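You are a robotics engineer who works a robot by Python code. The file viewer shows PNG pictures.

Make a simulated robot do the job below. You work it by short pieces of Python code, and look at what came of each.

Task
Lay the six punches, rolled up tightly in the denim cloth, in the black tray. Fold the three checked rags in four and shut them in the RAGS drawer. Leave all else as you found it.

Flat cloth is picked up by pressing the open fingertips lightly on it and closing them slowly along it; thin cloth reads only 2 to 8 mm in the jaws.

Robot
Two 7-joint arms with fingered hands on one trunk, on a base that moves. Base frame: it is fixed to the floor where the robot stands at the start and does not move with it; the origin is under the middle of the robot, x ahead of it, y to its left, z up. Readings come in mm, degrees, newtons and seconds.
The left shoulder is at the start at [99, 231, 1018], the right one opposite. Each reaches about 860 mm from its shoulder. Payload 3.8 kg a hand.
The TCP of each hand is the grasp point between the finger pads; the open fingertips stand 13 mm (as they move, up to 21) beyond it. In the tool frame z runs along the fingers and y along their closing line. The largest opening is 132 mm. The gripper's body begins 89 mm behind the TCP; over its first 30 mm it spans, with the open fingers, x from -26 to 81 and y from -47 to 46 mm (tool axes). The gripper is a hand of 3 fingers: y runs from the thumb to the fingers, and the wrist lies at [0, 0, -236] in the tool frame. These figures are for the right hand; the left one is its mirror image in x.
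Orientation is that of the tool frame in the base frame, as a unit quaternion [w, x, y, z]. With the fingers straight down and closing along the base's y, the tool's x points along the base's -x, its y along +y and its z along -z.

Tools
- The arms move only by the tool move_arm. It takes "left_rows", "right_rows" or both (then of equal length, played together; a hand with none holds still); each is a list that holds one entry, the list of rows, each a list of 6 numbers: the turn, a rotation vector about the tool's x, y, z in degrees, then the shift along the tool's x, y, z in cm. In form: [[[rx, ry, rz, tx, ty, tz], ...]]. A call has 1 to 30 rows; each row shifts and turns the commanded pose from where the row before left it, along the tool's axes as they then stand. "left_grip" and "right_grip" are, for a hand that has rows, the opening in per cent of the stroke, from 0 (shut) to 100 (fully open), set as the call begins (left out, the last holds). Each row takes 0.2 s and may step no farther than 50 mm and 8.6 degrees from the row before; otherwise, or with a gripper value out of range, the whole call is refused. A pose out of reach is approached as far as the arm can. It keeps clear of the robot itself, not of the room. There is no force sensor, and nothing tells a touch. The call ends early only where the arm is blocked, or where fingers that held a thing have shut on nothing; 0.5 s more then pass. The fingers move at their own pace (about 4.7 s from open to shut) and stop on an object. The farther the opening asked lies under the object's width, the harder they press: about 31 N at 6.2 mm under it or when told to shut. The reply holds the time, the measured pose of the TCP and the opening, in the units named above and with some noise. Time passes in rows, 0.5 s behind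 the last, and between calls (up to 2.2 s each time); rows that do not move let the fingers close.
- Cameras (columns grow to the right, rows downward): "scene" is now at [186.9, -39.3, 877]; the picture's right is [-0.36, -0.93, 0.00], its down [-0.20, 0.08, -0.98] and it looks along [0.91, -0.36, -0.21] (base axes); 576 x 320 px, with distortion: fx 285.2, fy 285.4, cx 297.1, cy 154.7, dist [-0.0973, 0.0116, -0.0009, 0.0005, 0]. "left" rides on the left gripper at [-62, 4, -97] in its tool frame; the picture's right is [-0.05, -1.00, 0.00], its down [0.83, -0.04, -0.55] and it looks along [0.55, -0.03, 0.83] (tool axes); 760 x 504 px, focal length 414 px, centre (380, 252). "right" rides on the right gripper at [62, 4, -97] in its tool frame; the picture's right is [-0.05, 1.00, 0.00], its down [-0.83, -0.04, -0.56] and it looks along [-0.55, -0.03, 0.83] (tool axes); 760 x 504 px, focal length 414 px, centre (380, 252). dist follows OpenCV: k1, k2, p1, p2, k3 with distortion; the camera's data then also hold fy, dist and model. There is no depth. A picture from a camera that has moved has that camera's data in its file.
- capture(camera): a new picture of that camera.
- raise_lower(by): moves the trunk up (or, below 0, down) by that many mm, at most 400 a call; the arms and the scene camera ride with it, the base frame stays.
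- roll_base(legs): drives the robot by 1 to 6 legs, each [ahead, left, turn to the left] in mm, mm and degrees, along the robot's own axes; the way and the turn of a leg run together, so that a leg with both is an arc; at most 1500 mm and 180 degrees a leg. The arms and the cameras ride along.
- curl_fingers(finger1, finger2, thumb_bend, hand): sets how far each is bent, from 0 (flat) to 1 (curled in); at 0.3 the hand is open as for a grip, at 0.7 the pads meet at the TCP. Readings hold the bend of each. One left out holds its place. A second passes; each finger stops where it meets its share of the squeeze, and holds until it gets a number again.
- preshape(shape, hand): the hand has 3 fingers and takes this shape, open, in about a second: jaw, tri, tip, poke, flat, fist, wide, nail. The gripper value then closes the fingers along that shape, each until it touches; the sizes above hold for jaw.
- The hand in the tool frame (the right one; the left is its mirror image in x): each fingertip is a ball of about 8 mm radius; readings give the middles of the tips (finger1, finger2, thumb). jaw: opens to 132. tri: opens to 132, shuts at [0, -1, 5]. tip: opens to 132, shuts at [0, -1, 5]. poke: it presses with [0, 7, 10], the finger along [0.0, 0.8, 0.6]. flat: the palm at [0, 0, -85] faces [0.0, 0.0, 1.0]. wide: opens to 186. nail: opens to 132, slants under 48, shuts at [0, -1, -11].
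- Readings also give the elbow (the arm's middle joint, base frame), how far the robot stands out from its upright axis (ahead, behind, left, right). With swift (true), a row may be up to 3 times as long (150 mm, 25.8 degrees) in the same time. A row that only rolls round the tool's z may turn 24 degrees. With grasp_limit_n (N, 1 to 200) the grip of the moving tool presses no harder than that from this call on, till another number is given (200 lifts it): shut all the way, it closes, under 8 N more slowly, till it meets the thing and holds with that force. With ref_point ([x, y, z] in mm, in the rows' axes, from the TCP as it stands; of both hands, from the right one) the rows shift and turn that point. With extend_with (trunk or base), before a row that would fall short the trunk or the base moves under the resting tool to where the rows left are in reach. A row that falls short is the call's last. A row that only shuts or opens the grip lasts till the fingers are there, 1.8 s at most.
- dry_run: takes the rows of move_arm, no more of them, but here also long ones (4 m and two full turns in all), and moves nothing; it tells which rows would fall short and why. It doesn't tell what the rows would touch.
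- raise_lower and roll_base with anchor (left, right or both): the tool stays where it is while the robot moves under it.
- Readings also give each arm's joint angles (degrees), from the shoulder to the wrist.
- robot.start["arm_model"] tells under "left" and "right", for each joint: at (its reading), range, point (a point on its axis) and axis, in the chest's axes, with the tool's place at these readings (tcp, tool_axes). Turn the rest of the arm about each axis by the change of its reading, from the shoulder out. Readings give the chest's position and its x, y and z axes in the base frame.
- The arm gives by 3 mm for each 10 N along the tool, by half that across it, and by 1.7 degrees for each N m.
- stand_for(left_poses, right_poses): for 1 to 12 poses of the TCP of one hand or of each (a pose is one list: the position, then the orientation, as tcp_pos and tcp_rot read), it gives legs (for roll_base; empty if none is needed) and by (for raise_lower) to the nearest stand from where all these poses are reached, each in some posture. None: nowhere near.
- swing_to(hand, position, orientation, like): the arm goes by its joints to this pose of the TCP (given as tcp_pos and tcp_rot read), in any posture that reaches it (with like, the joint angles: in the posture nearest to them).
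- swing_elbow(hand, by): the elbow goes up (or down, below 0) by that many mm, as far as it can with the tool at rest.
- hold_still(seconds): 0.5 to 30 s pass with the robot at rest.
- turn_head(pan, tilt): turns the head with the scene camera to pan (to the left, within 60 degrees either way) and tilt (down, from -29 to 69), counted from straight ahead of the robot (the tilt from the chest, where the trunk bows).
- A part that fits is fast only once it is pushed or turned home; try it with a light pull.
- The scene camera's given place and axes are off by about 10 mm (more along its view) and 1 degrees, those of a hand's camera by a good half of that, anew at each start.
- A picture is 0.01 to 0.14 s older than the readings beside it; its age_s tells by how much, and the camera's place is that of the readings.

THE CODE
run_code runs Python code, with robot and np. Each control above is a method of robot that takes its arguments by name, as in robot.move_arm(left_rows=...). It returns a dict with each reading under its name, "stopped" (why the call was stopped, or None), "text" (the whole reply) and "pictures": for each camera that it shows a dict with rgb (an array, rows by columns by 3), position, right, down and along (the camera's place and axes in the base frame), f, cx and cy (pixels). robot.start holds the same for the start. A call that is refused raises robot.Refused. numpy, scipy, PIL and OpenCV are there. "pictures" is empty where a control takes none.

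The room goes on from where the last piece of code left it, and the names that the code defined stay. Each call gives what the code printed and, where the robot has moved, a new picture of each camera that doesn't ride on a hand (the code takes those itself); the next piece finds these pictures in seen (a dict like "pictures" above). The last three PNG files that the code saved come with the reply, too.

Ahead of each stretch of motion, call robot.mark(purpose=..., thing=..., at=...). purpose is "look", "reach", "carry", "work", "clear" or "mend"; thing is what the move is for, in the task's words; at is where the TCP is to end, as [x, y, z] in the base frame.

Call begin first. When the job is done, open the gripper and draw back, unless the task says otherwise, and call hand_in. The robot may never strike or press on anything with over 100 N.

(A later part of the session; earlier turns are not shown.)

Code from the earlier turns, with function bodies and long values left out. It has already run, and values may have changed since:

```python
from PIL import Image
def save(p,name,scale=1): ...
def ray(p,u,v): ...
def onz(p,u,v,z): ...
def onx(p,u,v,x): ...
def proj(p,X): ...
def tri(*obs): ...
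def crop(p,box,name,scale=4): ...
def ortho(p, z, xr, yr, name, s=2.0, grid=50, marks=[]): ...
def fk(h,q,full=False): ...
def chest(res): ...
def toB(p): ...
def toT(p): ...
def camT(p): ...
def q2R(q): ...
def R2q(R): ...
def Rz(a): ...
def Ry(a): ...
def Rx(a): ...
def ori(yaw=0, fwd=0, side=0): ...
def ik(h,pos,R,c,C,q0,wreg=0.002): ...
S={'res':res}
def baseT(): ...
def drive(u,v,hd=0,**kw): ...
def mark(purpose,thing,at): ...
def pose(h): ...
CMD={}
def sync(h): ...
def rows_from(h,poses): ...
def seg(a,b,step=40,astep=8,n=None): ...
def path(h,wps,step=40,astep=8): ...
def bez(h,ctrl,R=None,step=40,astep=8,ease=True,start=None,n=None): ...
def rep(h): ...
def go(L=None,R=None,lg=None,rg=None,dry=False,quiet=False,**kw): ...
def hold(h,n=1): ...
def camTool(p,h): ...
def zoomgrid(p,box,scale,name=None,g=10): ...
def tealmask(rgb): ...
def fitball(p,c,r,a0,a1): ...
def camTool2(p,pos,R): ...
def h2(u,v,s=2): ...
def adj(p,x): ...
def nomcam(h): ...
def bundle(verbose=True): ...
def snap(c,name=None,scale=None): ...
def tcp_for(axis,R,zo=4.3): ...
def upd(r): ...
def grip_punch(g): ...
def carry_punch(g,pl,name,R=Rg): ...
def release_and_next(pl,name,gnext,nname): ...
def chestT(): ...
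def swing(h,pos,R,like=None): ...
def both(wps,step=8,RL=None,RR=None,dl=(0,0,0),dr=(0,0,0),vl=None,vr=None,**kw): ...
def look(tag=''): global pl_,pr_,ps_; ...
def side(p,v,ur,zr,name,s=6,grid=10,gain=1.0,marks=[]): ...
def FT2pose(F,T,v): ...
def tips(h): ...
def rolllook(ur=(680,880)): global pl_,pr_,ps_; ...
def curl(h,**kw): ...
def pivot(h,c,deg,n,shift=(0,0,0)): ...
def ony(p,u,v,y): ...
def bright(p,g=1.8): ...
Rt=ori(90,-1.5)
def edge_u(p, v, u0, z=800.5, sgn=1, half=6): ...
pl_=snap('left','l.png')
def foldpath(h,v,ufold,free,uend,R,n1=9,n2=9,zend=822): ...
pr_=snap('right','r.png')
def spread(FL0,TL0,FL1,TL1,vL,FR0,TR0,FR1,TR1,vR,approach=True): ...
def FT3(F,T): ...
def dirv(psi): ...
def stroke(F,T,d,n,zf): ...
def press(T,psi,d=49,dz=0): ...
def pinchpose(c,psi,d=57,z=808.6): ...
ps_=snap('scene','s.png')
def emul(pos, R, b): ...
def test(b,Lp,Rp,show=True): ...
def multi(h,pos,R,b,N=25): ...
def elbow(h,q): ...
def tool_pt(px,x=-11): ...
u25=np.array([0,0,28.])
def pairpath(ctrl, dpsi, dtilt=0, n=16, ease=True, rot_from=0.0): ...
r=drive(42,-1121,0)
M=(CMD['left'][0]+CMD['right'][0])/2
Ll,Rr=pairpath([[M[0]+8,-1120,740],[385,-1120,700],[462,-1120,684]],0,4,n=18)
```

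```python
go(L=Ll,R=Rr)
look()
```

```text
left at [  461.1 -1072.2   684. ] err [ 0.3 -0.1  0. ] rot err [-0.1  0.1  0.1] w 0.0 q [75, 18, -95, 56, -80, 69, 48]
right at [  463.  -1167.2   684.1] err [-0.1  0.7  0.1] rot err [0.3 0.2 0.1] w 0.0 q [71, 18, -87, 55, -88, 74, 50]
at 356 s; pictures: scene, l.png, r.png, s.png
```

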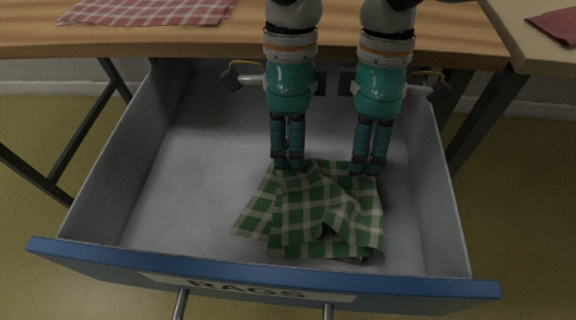

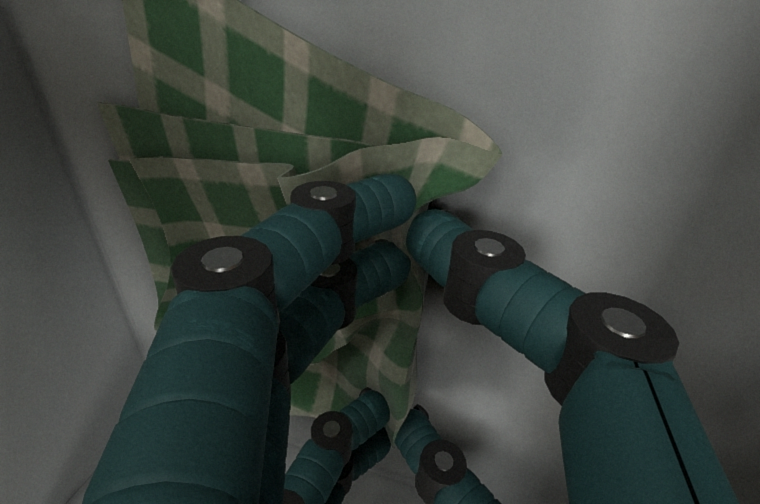

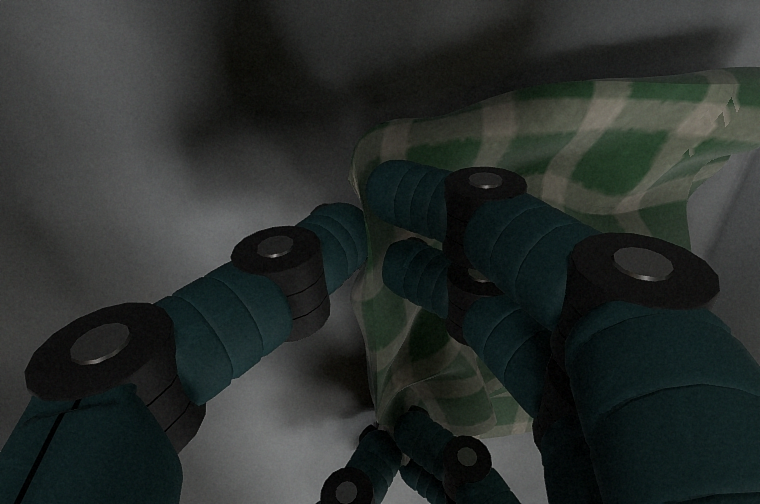

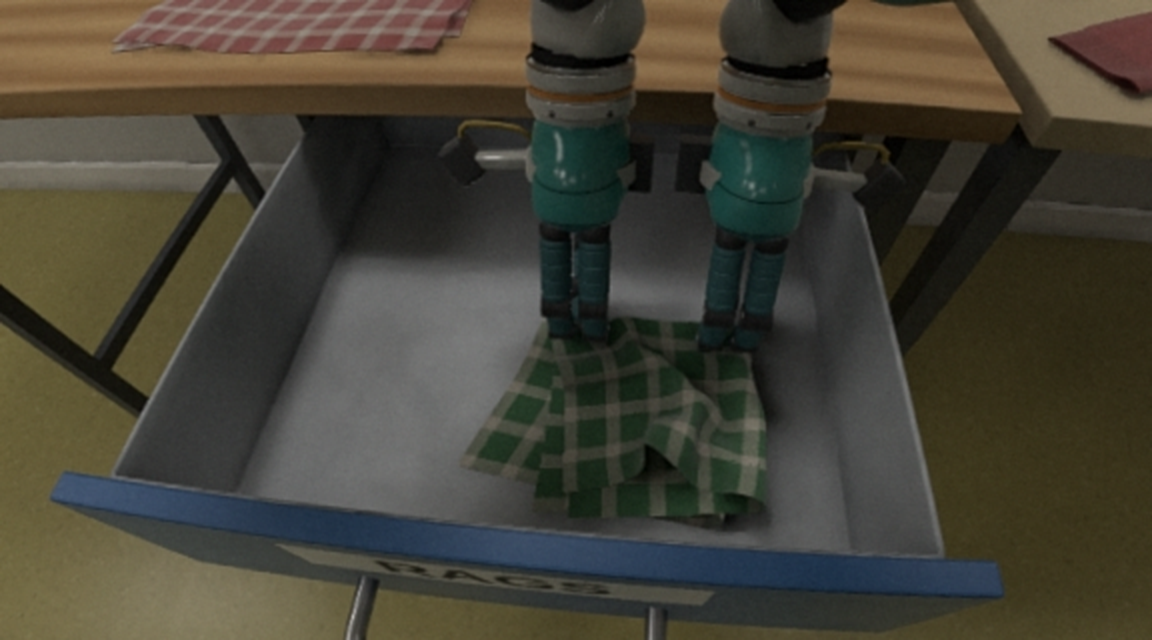

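```python
pl0,Rl0=CMD['left']; pr0,Rr0=CMD['right']
go(L=path('left',[(pl0+[6,6,-7],None,4)]),R=path('right',[(pr0+[6,-1,-7],None,4)]),quiet=True)
pl0=CMD['left'][0]; pr0=CMD['right'][0]
mark('clear','green rag',pl0+[-20,10,110])
Ll=hold('left',4)+bez('left',[pl0+[4,0,30],pl0+[-25,12,105]],Rt,n=8); Rr=hold('right',4)+bez('right',[pr0+[4,0,30],pr0+[-25,0,105]],Rt,n=8)
go(L=Ll,R=Rr,lg=36,rg=36)
look()
ortho(ps_,655,(290,560),(-1270,-950),'os.png',s=3,grid=20)
```

```text
left at [  442.2 -1053.6   781.7] err [ 0.3  0.4 -0.2] rot err [ 0.1 -0.  -0. ] w 35.1 q [88, 36, -100, 97, -96, 62, 80]
right at [  444.5 -1168.5   781.6] err [ 0.4  0.4 -0.4] rot err [0.2 0.1 0.1] w 36.1 q [79, 34, -88, 95, -102, 71, 79]
at 361 s; pictures: scene, r.png, s.png, os.png
```

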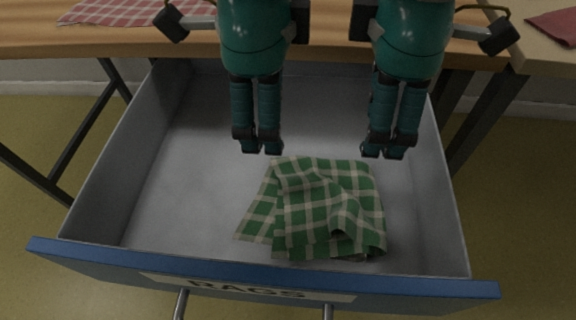

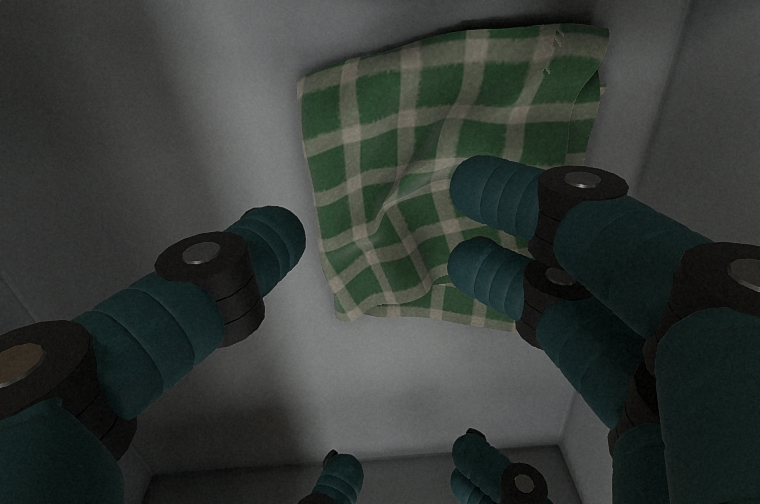

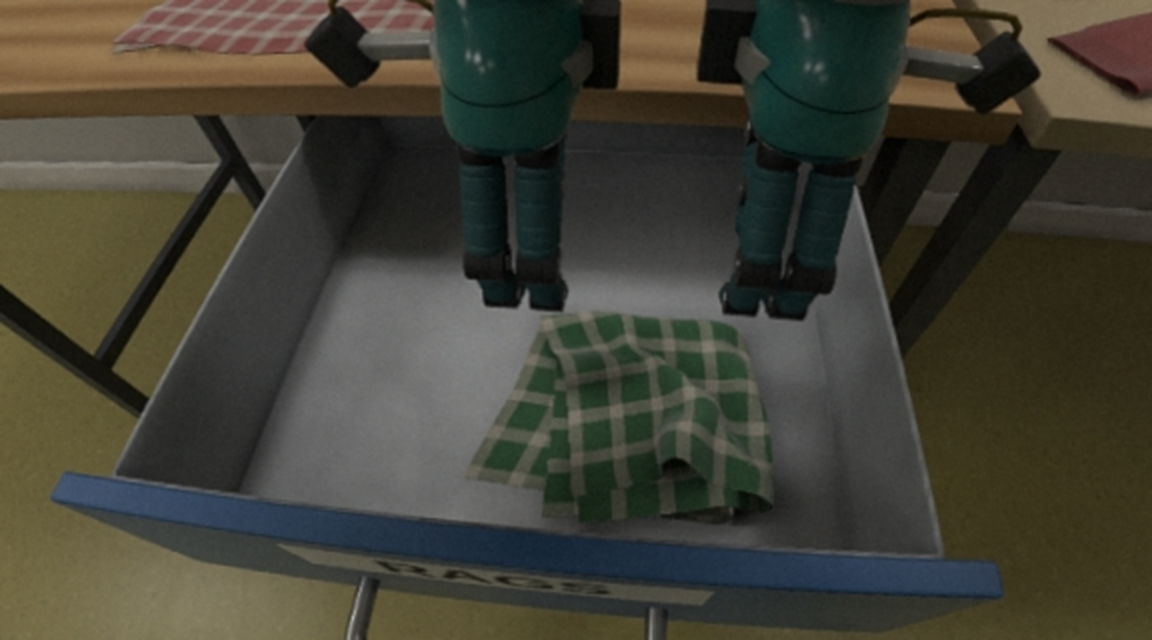

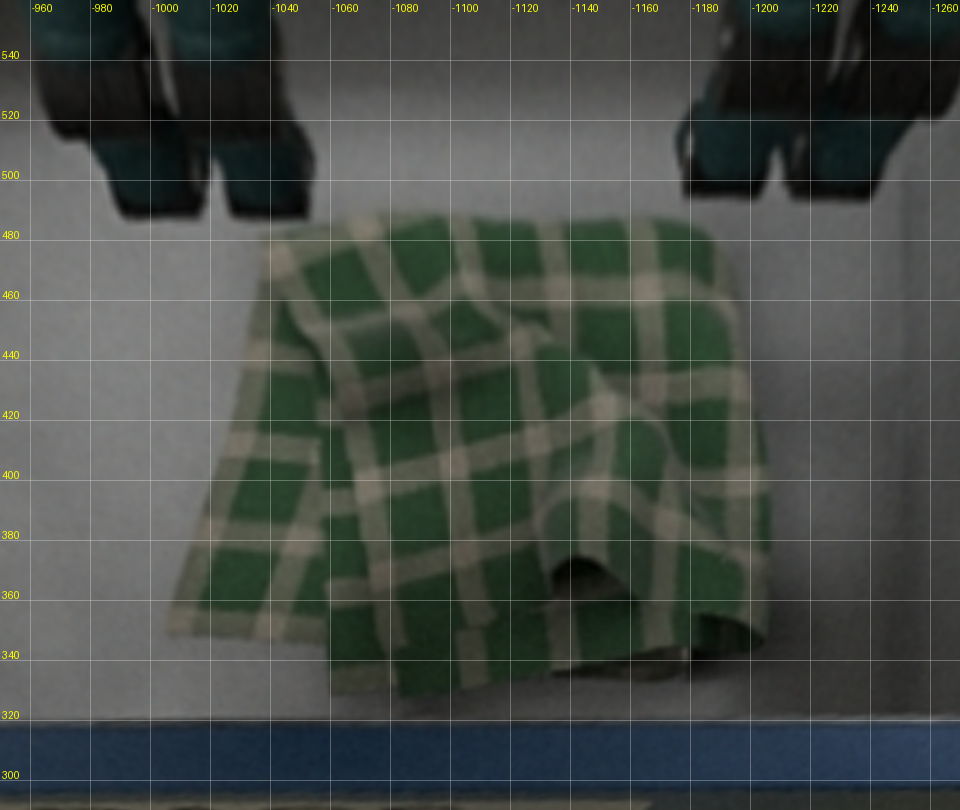

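```python
def gam(im,g=0.65): return Image.fromarray((255*(np.array(im)/255.)**g).astype(np.uint8))
gam(ortho(pl_,654,(300,520),(-1240,-980),None,s=4,grid=20)).save('ol.png')
gam(ortho(pr_,654,(300,520),(-1240,-980),None,s=4,grid=20)).save('or.png')
gam(Image.fromarray(pl_['rgb'])).save('l.png')
```

```text
at 361 s; pictures: ol.png, or.png, l.png
```

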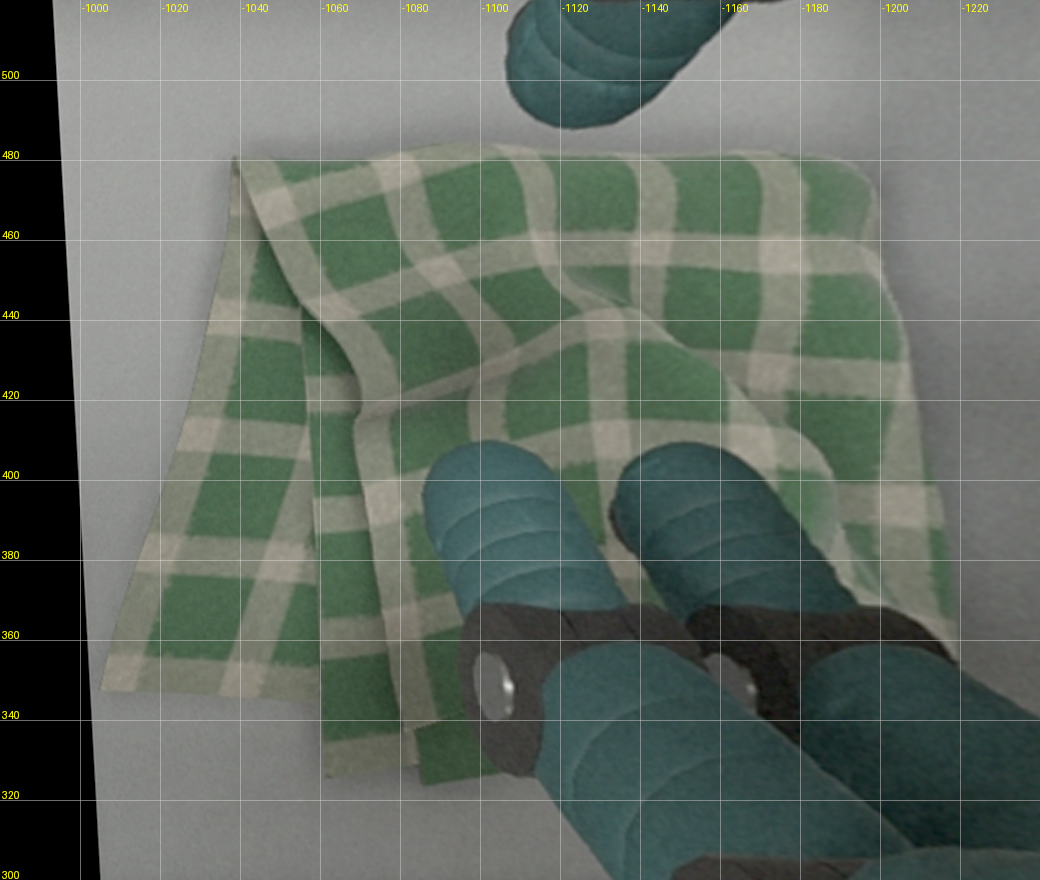

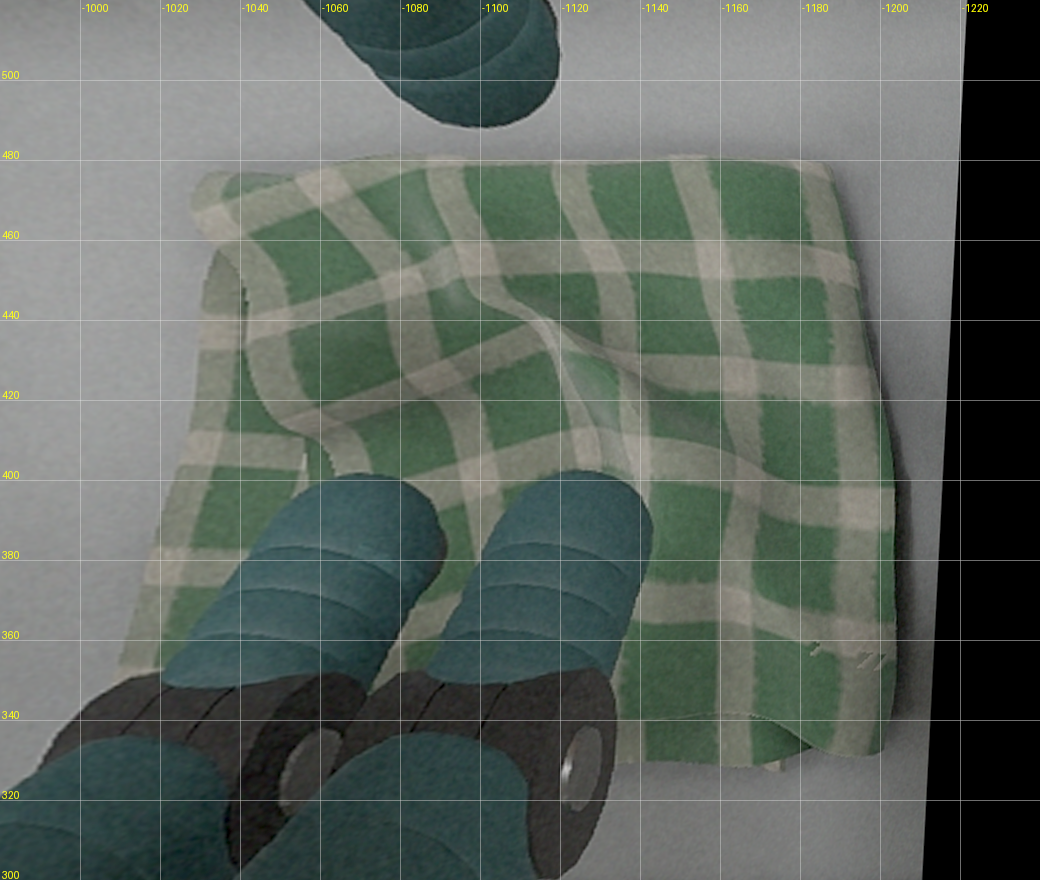

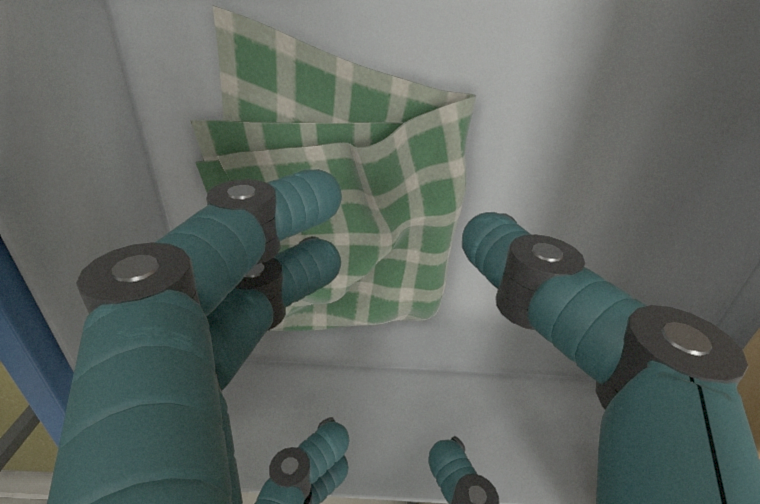

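```python
hR=pinchpose((452,-1163),25,d=37,z=668); Rs=ori(90,-13); hL=(np.array([354,-1096,673.]),Rs)
mark('work','green rag',hL[0])
Ll=bez('left',[[370,-1075,770],[356,-1096,720],hL[0]],Rs,n=12); Rr=bez('right',[[450,-1165,740],hR[0]],hR[1],n=12)
go(L=Ll,R=Rr,dry=True)
go(L=Ll,R=Rr,lg=0,rg=20)
print(tips('left'),tips('right'))
look()
```

```text
every row is in reach
left fingertips at the last pose, as now bent (base frame): [[207.0, -1114.0, 674.0], [204.0, -1137.0, 674.0], [257.0, -1131.0, 662.0]]
right fingertips at the last pose, as now bent (base frame): [[301.0, -1225.0, 669.0], [293.0, -1202.0, 669.0], [347.0, -1196.0, 668.0]]
left at [  354.6 -1096.4   673.7] err [ 0.6 -0.4  0.7] rot err [ 0.2 -0.1 -0.1] w 0.0 q [75, 23, -102, 85, -95, 60, 78]
right at [  452.2 -1162.1   673.8] err [0.4 1.  0.8] rot err [-0.   0.1 -0.1] w 21.1 q [72, 24, -94, 76, -105, 63, 47]
[[  348.2 -1084.5   669.9]
 [  347.8 -1108.5   669.7]
 [  356.4 -1096.1   670.6]] [[  440.6 -1180.8   669.3]
 [  430.4 -1158.5   669.8]
 [  467.9 -1154.1   669.1]]
at 364 s; pictures: scene, l.png, r.png, s.png
```

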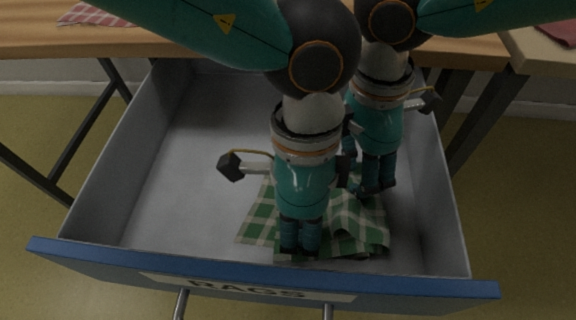

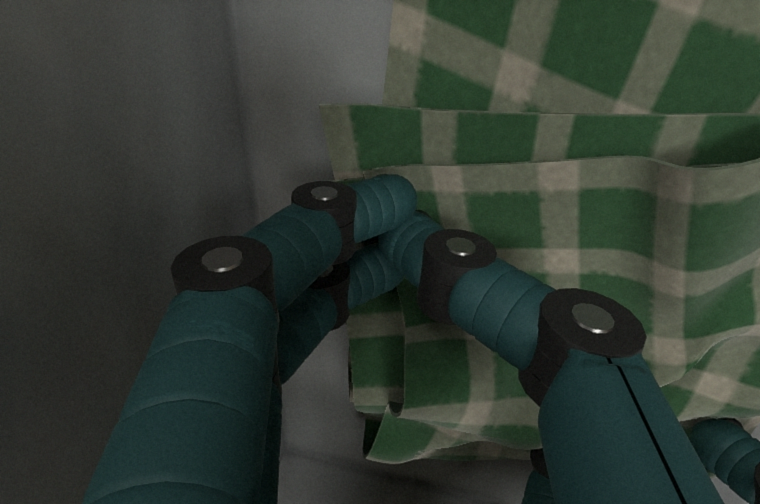

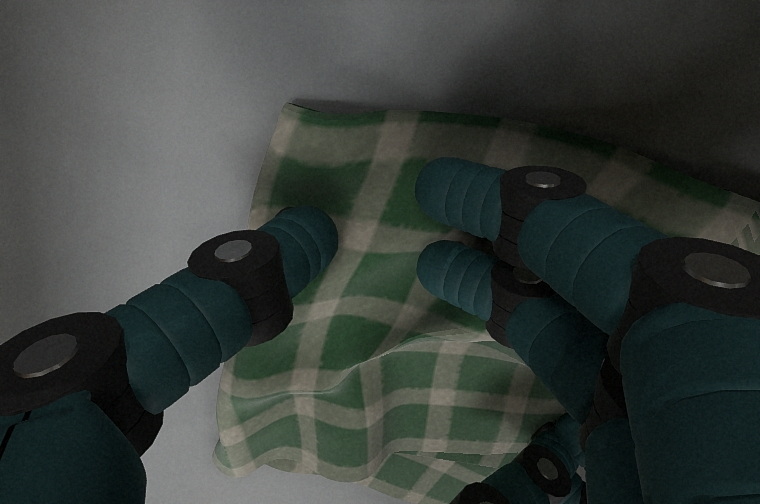

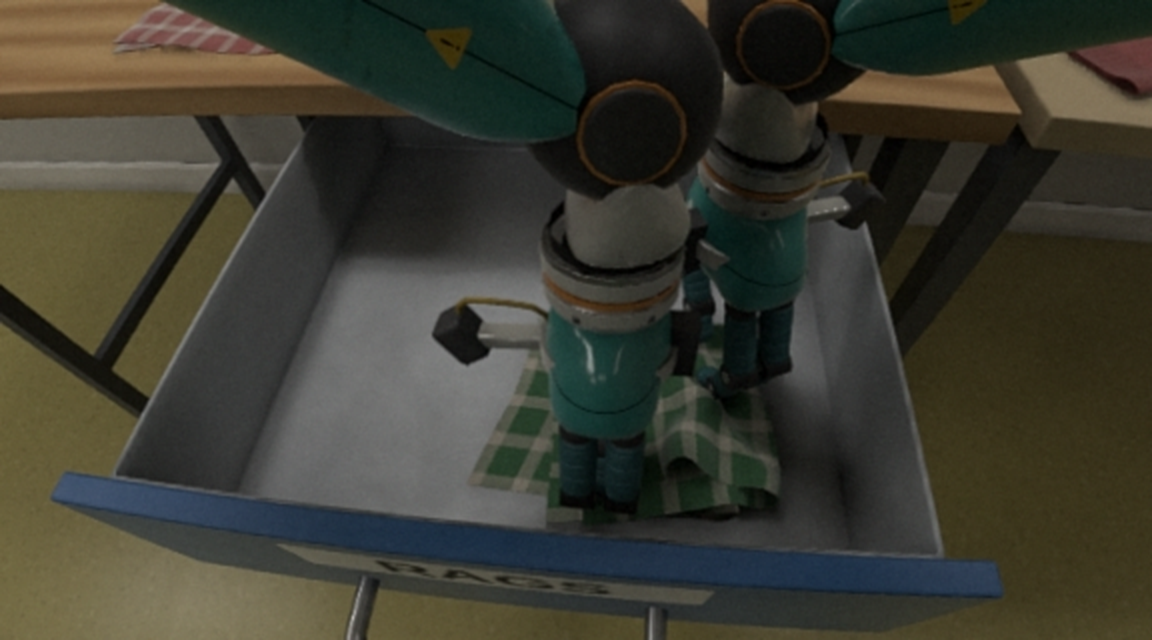

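```python
go(L=path('left',[(hL[0]+[0,0,-4],None,2)]),R=path('right',[(hR[0]+[0,0,-6],None,3)]))
print(tips('left'),tips('right'))
```

```text
left at [  353.8 -1096.3   671.2] err [-0.2 -0.3  2.2] rot err [ 0.2 -0.1 -0. ] w 0.0 q [75, 23, -102, 85, -95, 59, 78]
right at [  453.2 -1161.6   672.5] err [1.4 1.5 5.5] rot err [ 0.3 -0.3  0. ] w 22.1 q [72, 24, -94, 76, -106, 62, 47]
[[  349.9 -1083.6   668. ]
 [  348.6 -1108.7   668.3]
 [  352.5 -1095.5   669.3]] [[  441.7 -1180.3   667.8]
 [  431.5 -1158.    668.4]
 [  470.  -1153.7   668.4]]
at 367 s; pictures: scene
```

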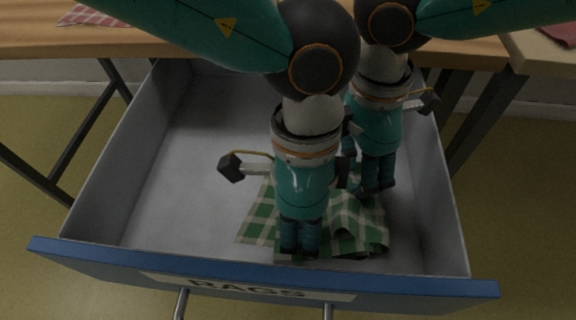

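```python
go(L=path('left',[([353,-1093,670],None,6),([349,-1048,669.6],None,6)]),R=path('right',[(hR[0]+[0,0,-5],None,3)]))
look()
```

```text
left at [  349.1 -1048.7   670. ] err [ 0.1 -0.7  0.4] rot err [ 0.3 -0.3 -0.1] w 0.0 q [75, 30, -105, 92, -97, 57, 78]
right at [  452.4 -1161.1   673.1] err [0.6 2.  5.1] rot err [ 0.4 -0.3 -0.1] w 20.3 q [72, 24, -94, 77, -106, 62, 48]
at 369 s; pictures: scene, l.png, r.png, s.png
```

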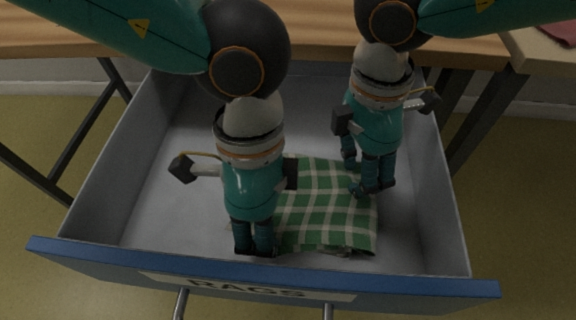

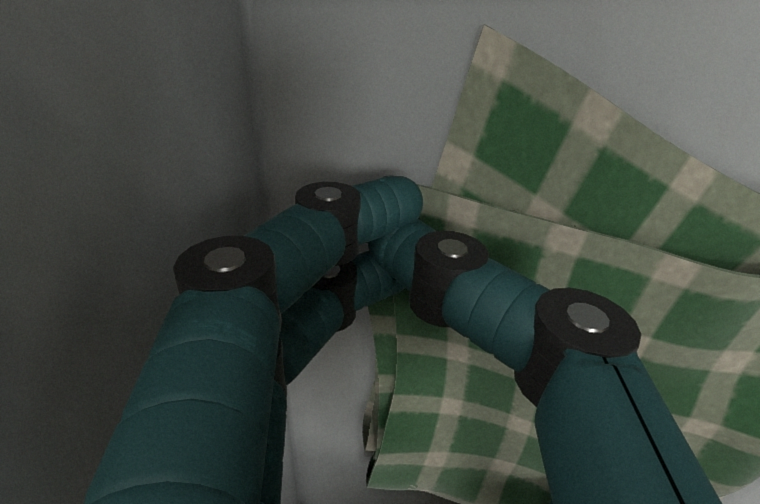

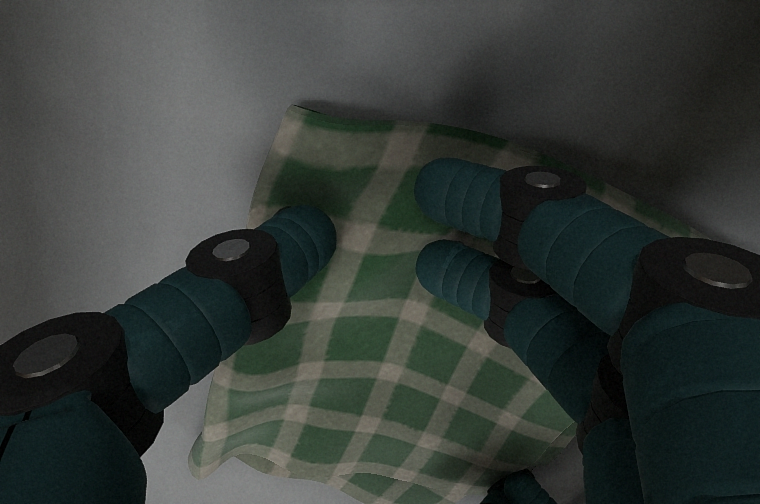

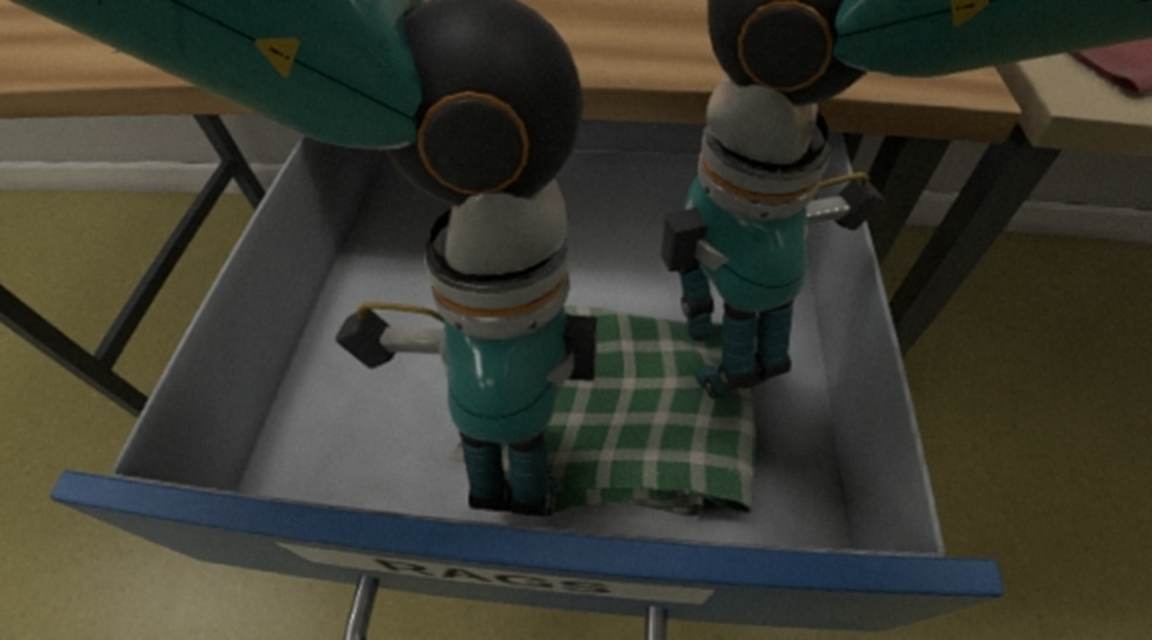

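```python
mark('clear','green rag',[400,-1000,880])
pl0=CMD['left'][0]; pr0=CMD['right'][0]
Ll=bez('left',[pl0+[0,0,60],[380,-1020,800],[420,-985,880]],Rt,n=11); Rr=bez('right',[pr0+[0,0,60],[445,-1165,800],[420,-1200,880]],Rt,n=11)
go(L=Ll,R=Rr,lg=40,rg=40)
look()
gam(ortho(ps_,657,(290,560),(-1270,-950),None,s=3,grid=20)).save('os.png')
```

```text
left at [ 420.9 -984.9  880. ] err [0.9 0.1 0. ] rot err [ 0.2  0.1 -0. ] w 39.5 q [95, 55, -97, 115, -90, 67, 78]
right at [  420.6 -1199.8   880. ] err [0.6 0.2 0. ] rot err [-0.  0. -0.] w 40.8 q [86, 46, -83, 111, -95, 78, 84]
at 372 s; pictures: scene, r.png, s.png, os.png
```

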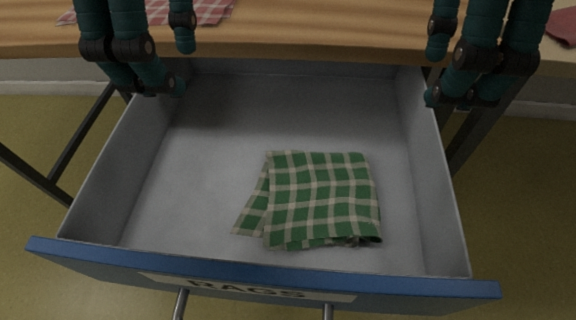

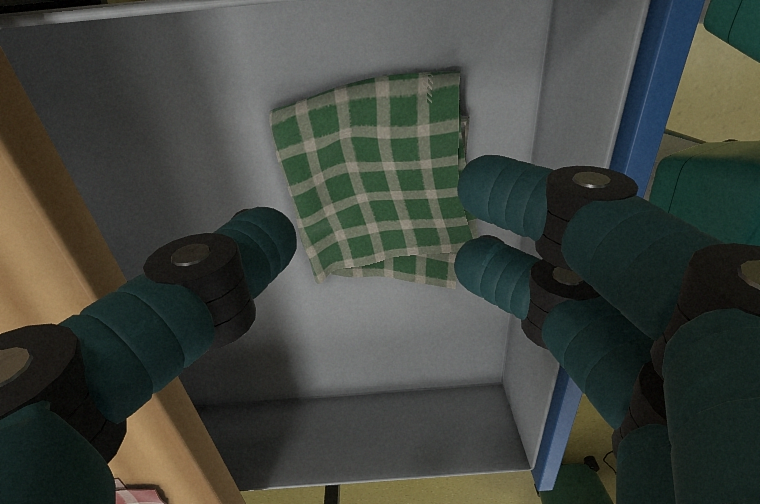

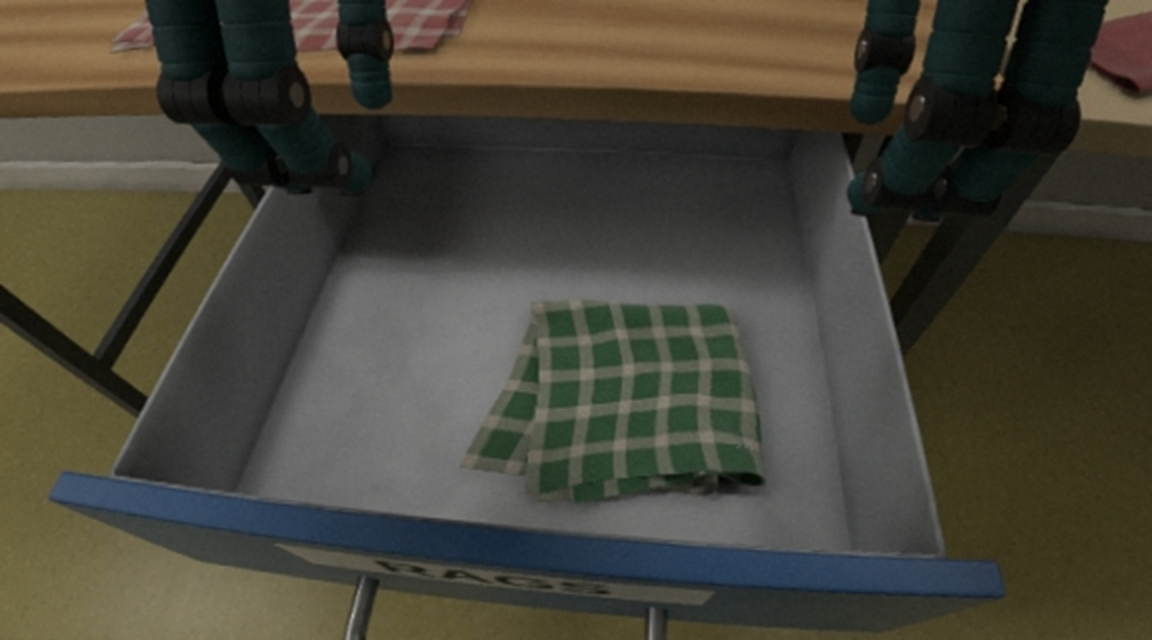

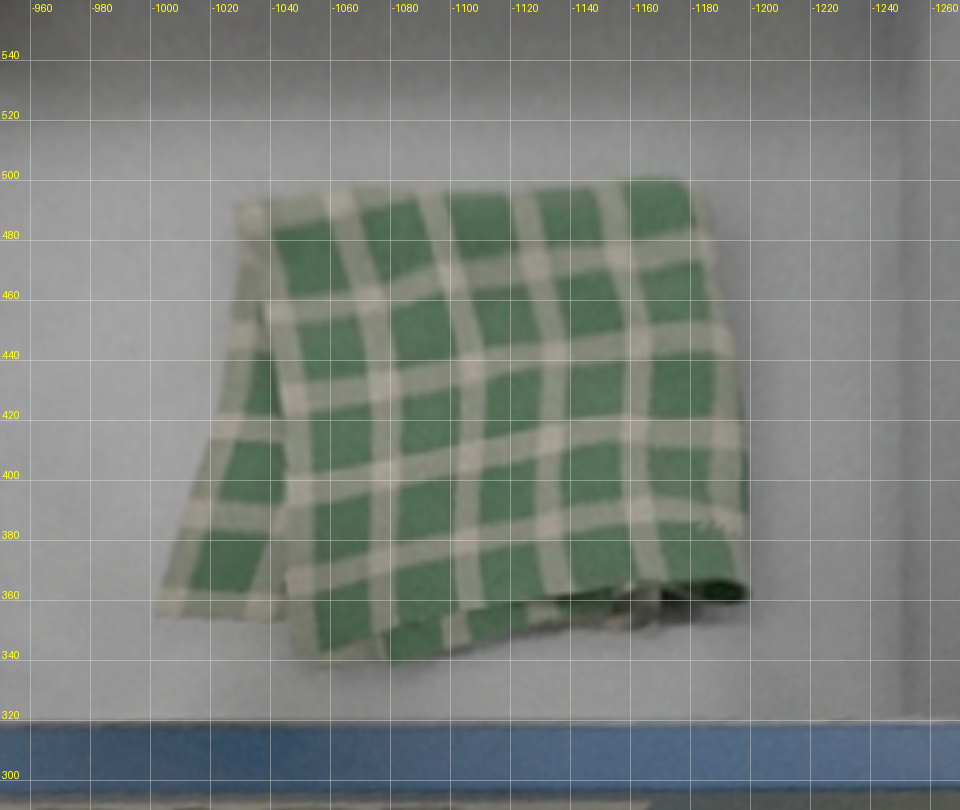

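```python
pG_s=ps_
c0,C0=chestT()
test((210,-690,-22),([742,-805,816],ori(0)),([645,-805,816],ori(0)))
mark('reach','red rag',[742,-805,816])
r=drive(208,-690,-22); print(r['stopped']); sync('left'); sync('right'); rep('left'); rep('right')
r=upd(robot.turn_head(pan=5,tilt=47))
look()
ortho(ps_,803,(540,820),(-1000,-620),'os.png',s=3,grid=20)
```

```text
(210, -690, -22) [('left', [83, 32, -83, 68, -93, 74, -16], np.float64(0.0)), ('right', [84, 17, -81, 74, -100, 78, 143], np.float64(0.0))]
base [ 211.  -681.2  -22.5]
None
left at [ 613.3 -699.4  879.4] err [0. 0. 0.] rot err [0. 0. 0.] w 39.5 q [95, 55, -97, 115, -90, 67, 78]
right at [ 530.7 -897.6  879.4] err [0. 0. 0.] rot err [0. 0. 0.] w 40.8 q [86, 46, -83, 111, -95, 78, 84]
at 378 s; pictures: scene, r.png, s.png, os.png
```

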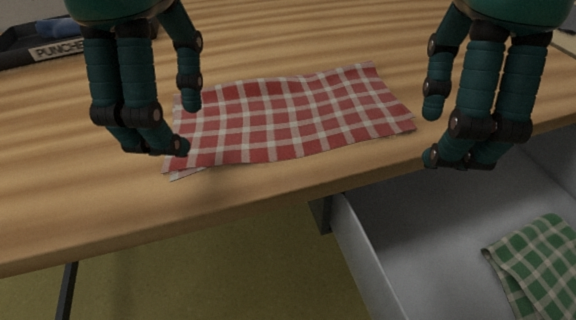

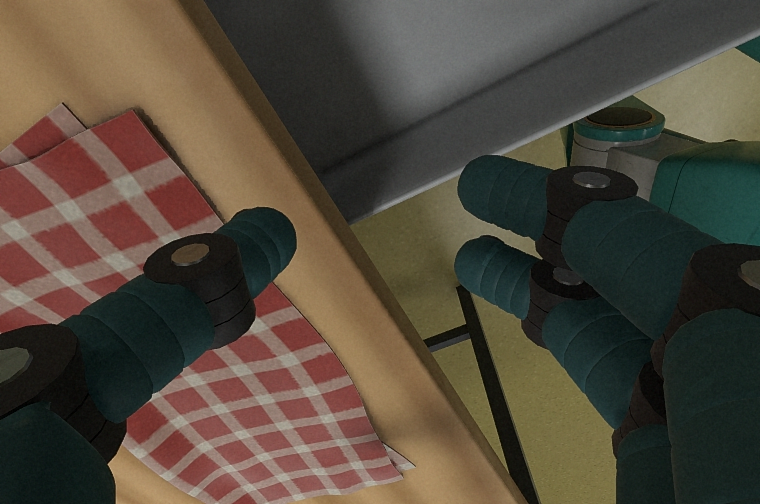

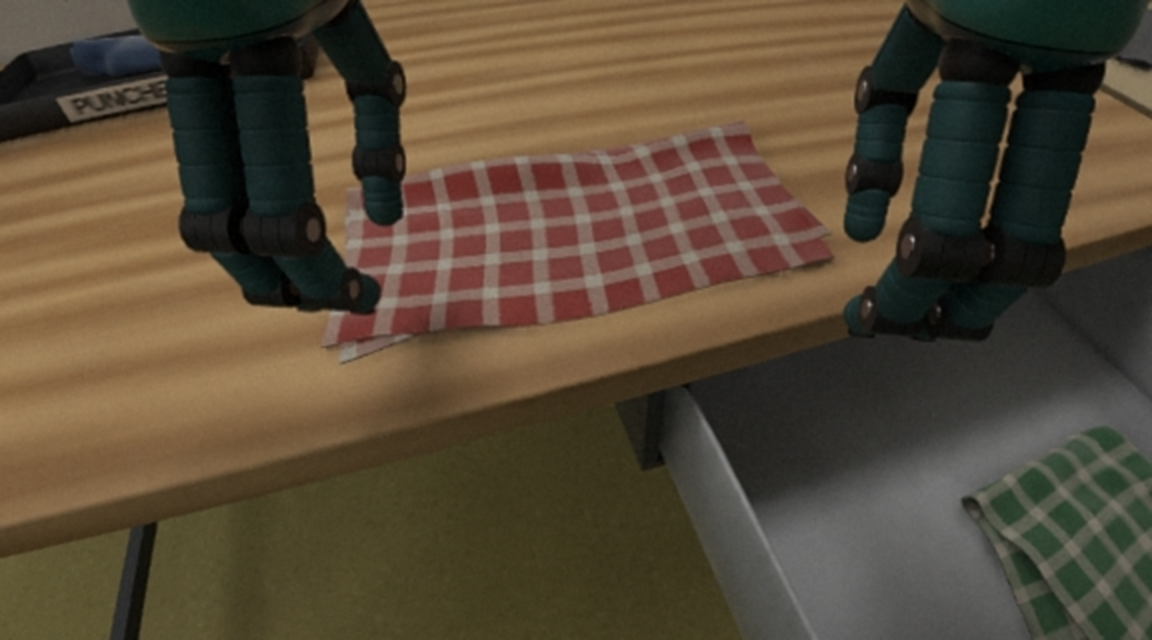

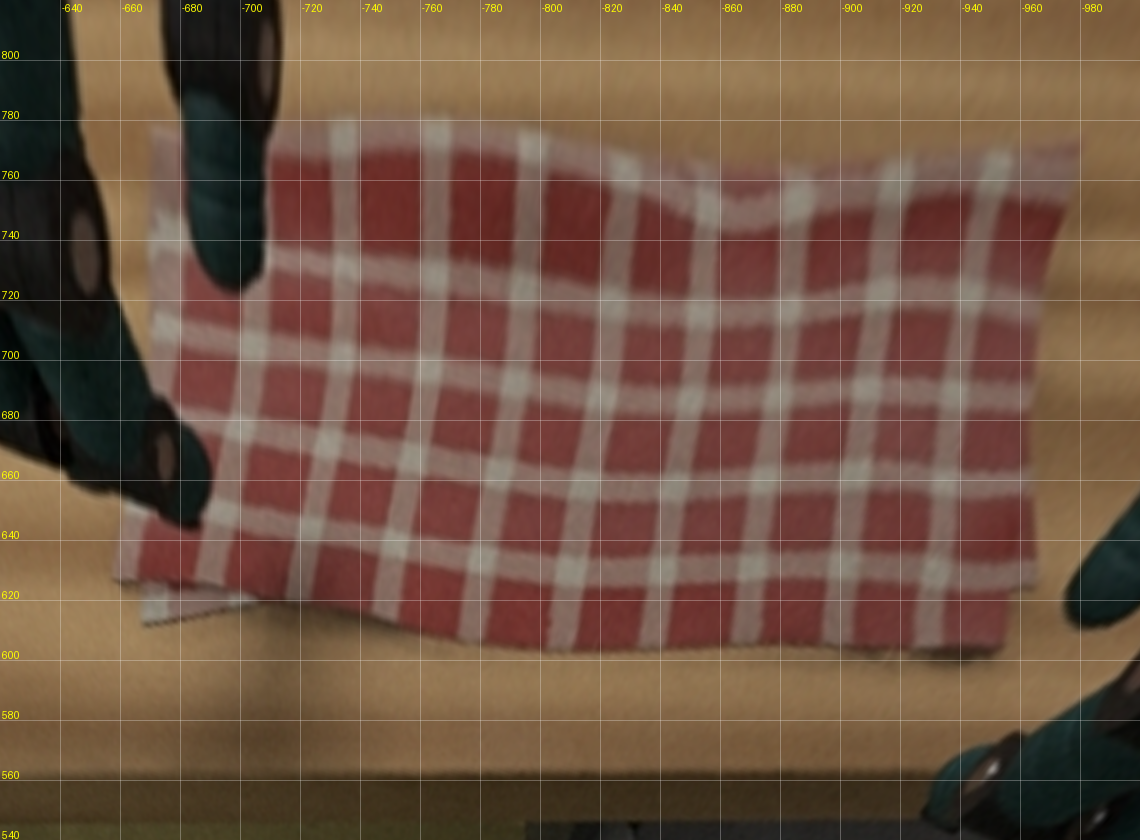

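```python
qL=pinchpose((736,-811),-96,z=809.8); qR=pinchpose((638,-800),-96,z=809.8)
Ll=bez('left',[[720,-740,885],[738,-805,875],qL[0]+u25],qL[1],n=13)
Rr=bez('right',[[580,-860,885],[630,-808,875],qR[0]+u25],qR[1],n=13)
print(min(np.linalg.norm(a[0]-b_[0]) for a,b_ in zip(Ll,Rr)))
go(L=Ll,R=Rr,dry=True)
go(L=Ll,R=Rr)
look()
mk=list(tips('left'))+list(tips('right'))
ortho(pl_,802.5,(580,800),(-910,-710),'ol.png',s=4,grid=10,marks=mk)
ortho(pr_,802.5,(580,800),(-910,-710),'or.png',s=4,grid=10,marks=mk)
```

```text
98.6154146165801
every row is in reach
left fingertips at the last pose, as now bent (base frame): [[660.0, -862.0, 838.0], [636.0, -857.0, 838.0], [636.0, -915.0, 838.0]]
right fingertips at the last pose, as now bent (base frame): [[541.0, -835.0, 838.0], [564.0, -840.0, 838.0], [540.0, -893.0, 838.0]]
left at [ 735.3 -811.1  842.9] err [-0.7 -0.4  0.1] rot err [-0.3  0.3 -0.2] w 39.5 q [91, 32, -92, 68, -85, 72, -20]
right at [ 637.8 -799.3  843.1] err [-0.3  0.4  0.3] rot err [-0.   0.3  0. ] w 40.8 q [87, 20, -82, 78, -96, 78, 150]
at 381 s; pictures: scene, s.png, ol.png, or.png
```

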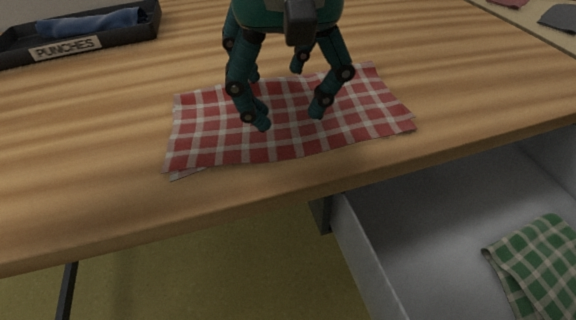

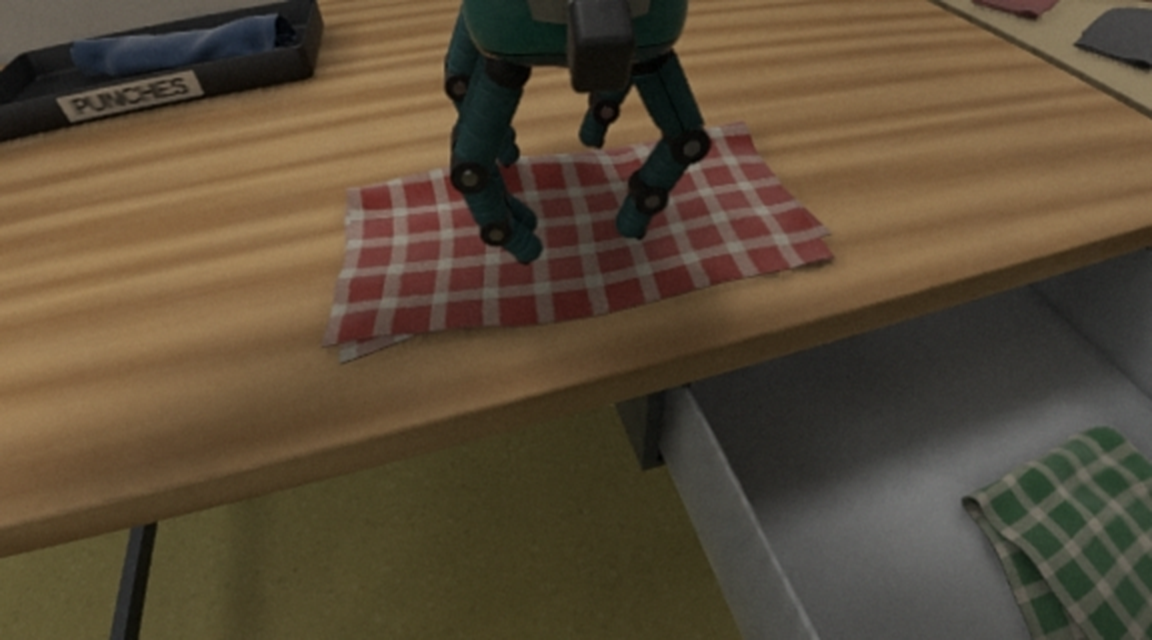

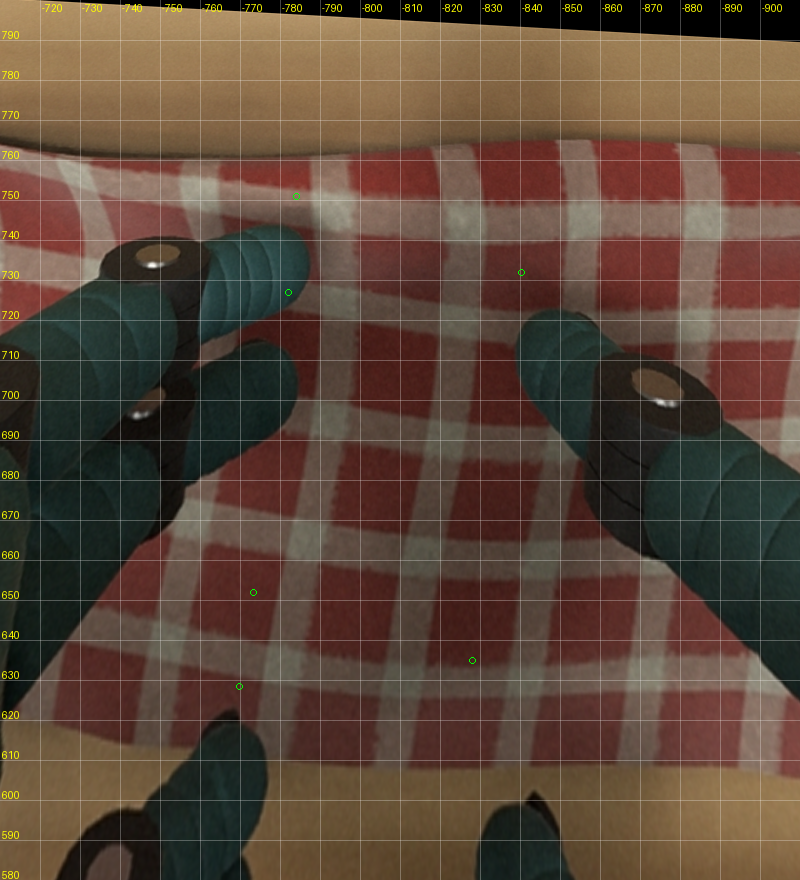

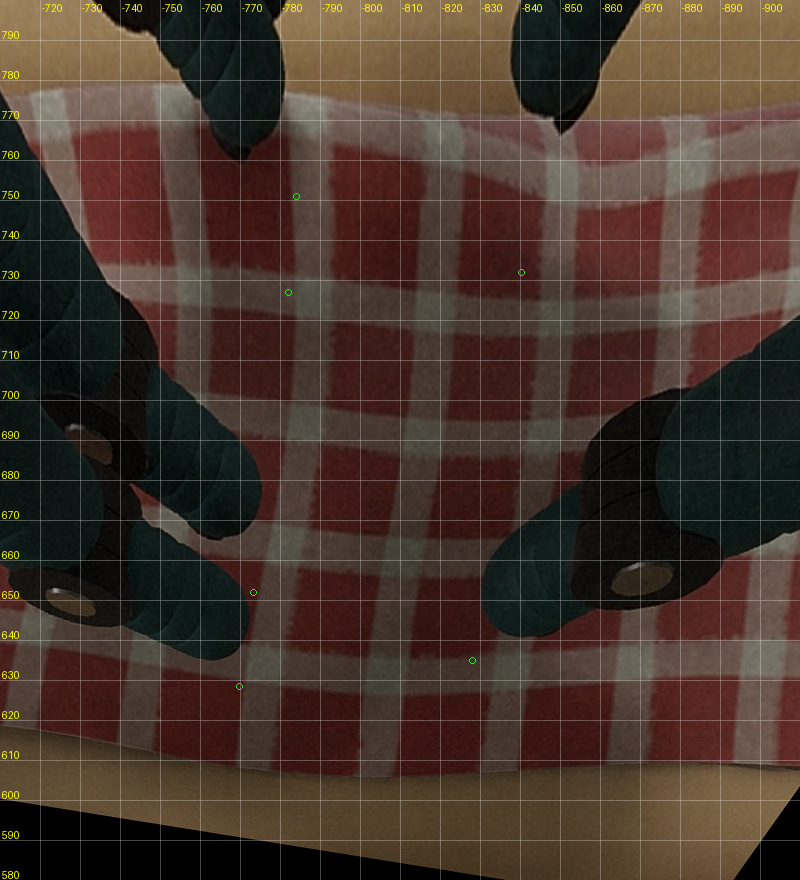

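```python
qL=pinchpose((738,-812),-96,z=809.4); qR=pinchpose((639,-798),-96,z=809.8)
go(L=seg(CMD['left'],qL,n=5),R=seg(CMD['right'],qR,n=5))
eL=pose('left')[0][2]-qL[0][2]; eR=pose('right')[0][2]-qR[0][2]; print(eL,eR)
qL=(qL[0]+[0,0,np.clip(eL-2.5,-2,2)],qL[1]); qR=(qR[0]+[0,0,np.clip(eR-2.8,-2,2)],qR[1])
go(L=[qL]*9,R=[qR]*9,lg=0,rg=0,grasp_limit_n=20)
print(S['res']['left_fingertips'],S['res']['right_fingertips'])
mark('work','red rag',qL[0]+[0,0,65])
go(L=path('left',[(qL[0]+[0,0,65],None,11)]),R=path('right',[(qR[0]+[0,0,65],None,11)]))
print(S['res']['left_fingertips'],S['res']['right_fingertips'])
look()
```

```text
left at [ 736.9 -812.4  815.8] err [-1.1 -0.7  1.4] rot err [-0.3  0.2 -0.1] w 40.0 q [88, 29, -92, 64, -86, 70, -21]
right at [ 638.4 -797.9  817.3] err [-0.6 -0.1  2.5] rot err [-0.3  0.1  0.1] w 41.1 q [85, 18, -83, 76, -98, 76, 149]
1.3916858749893208 2.4916858749893436
left at [ 736.5 -812.2  815.3] err [-1.6 -0.5  2. ] rot err [-0.3  0.3 -0.1] w 3.1 q [88, 29, -92, 64, -86, 70, -21]
right at [ 639.1 -796.   817.7] err [0.1 1.7 3.2] rot err [ 0.2 -0.1  0.1] w 0.5 q [85, 18, -83, 76, -98, 76, 149]
[[-11.9, 9.1, 4.9], [11.8, 7.2, 4.3], [0.4, -7.6, 3.0]] [[12.1, 6.0, 5.7], [-11.4, 5.8, 6.1], [-0.5, -13.2, 3.8]]
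left at [ 737.  -811.9  878.1] err [-1.  -0.2 -0.2] rot err [-0.3  0.3 -0.1] w 2.1 q [93, 33, -90, 70, -83, 75, -20]
right at [ 639.  -797.6  880.1] err [-0.   0.1  0.6] rot err [-0.   0.2  0. ] w 0.0 q [90, 22, -80, 81, -94, 81, 151]
[[-11.9, 9.1, 4.9], [11.8, 7.2, 4.3], [0.4, -7.6, 3.0]] [[12.1, 6.0, 5.7], [-11.4, 5.8, 6.1], [-0.2, -11.1, 3.6]]
at 387 s; pictures: scene, l.png, r.png, s.png
```

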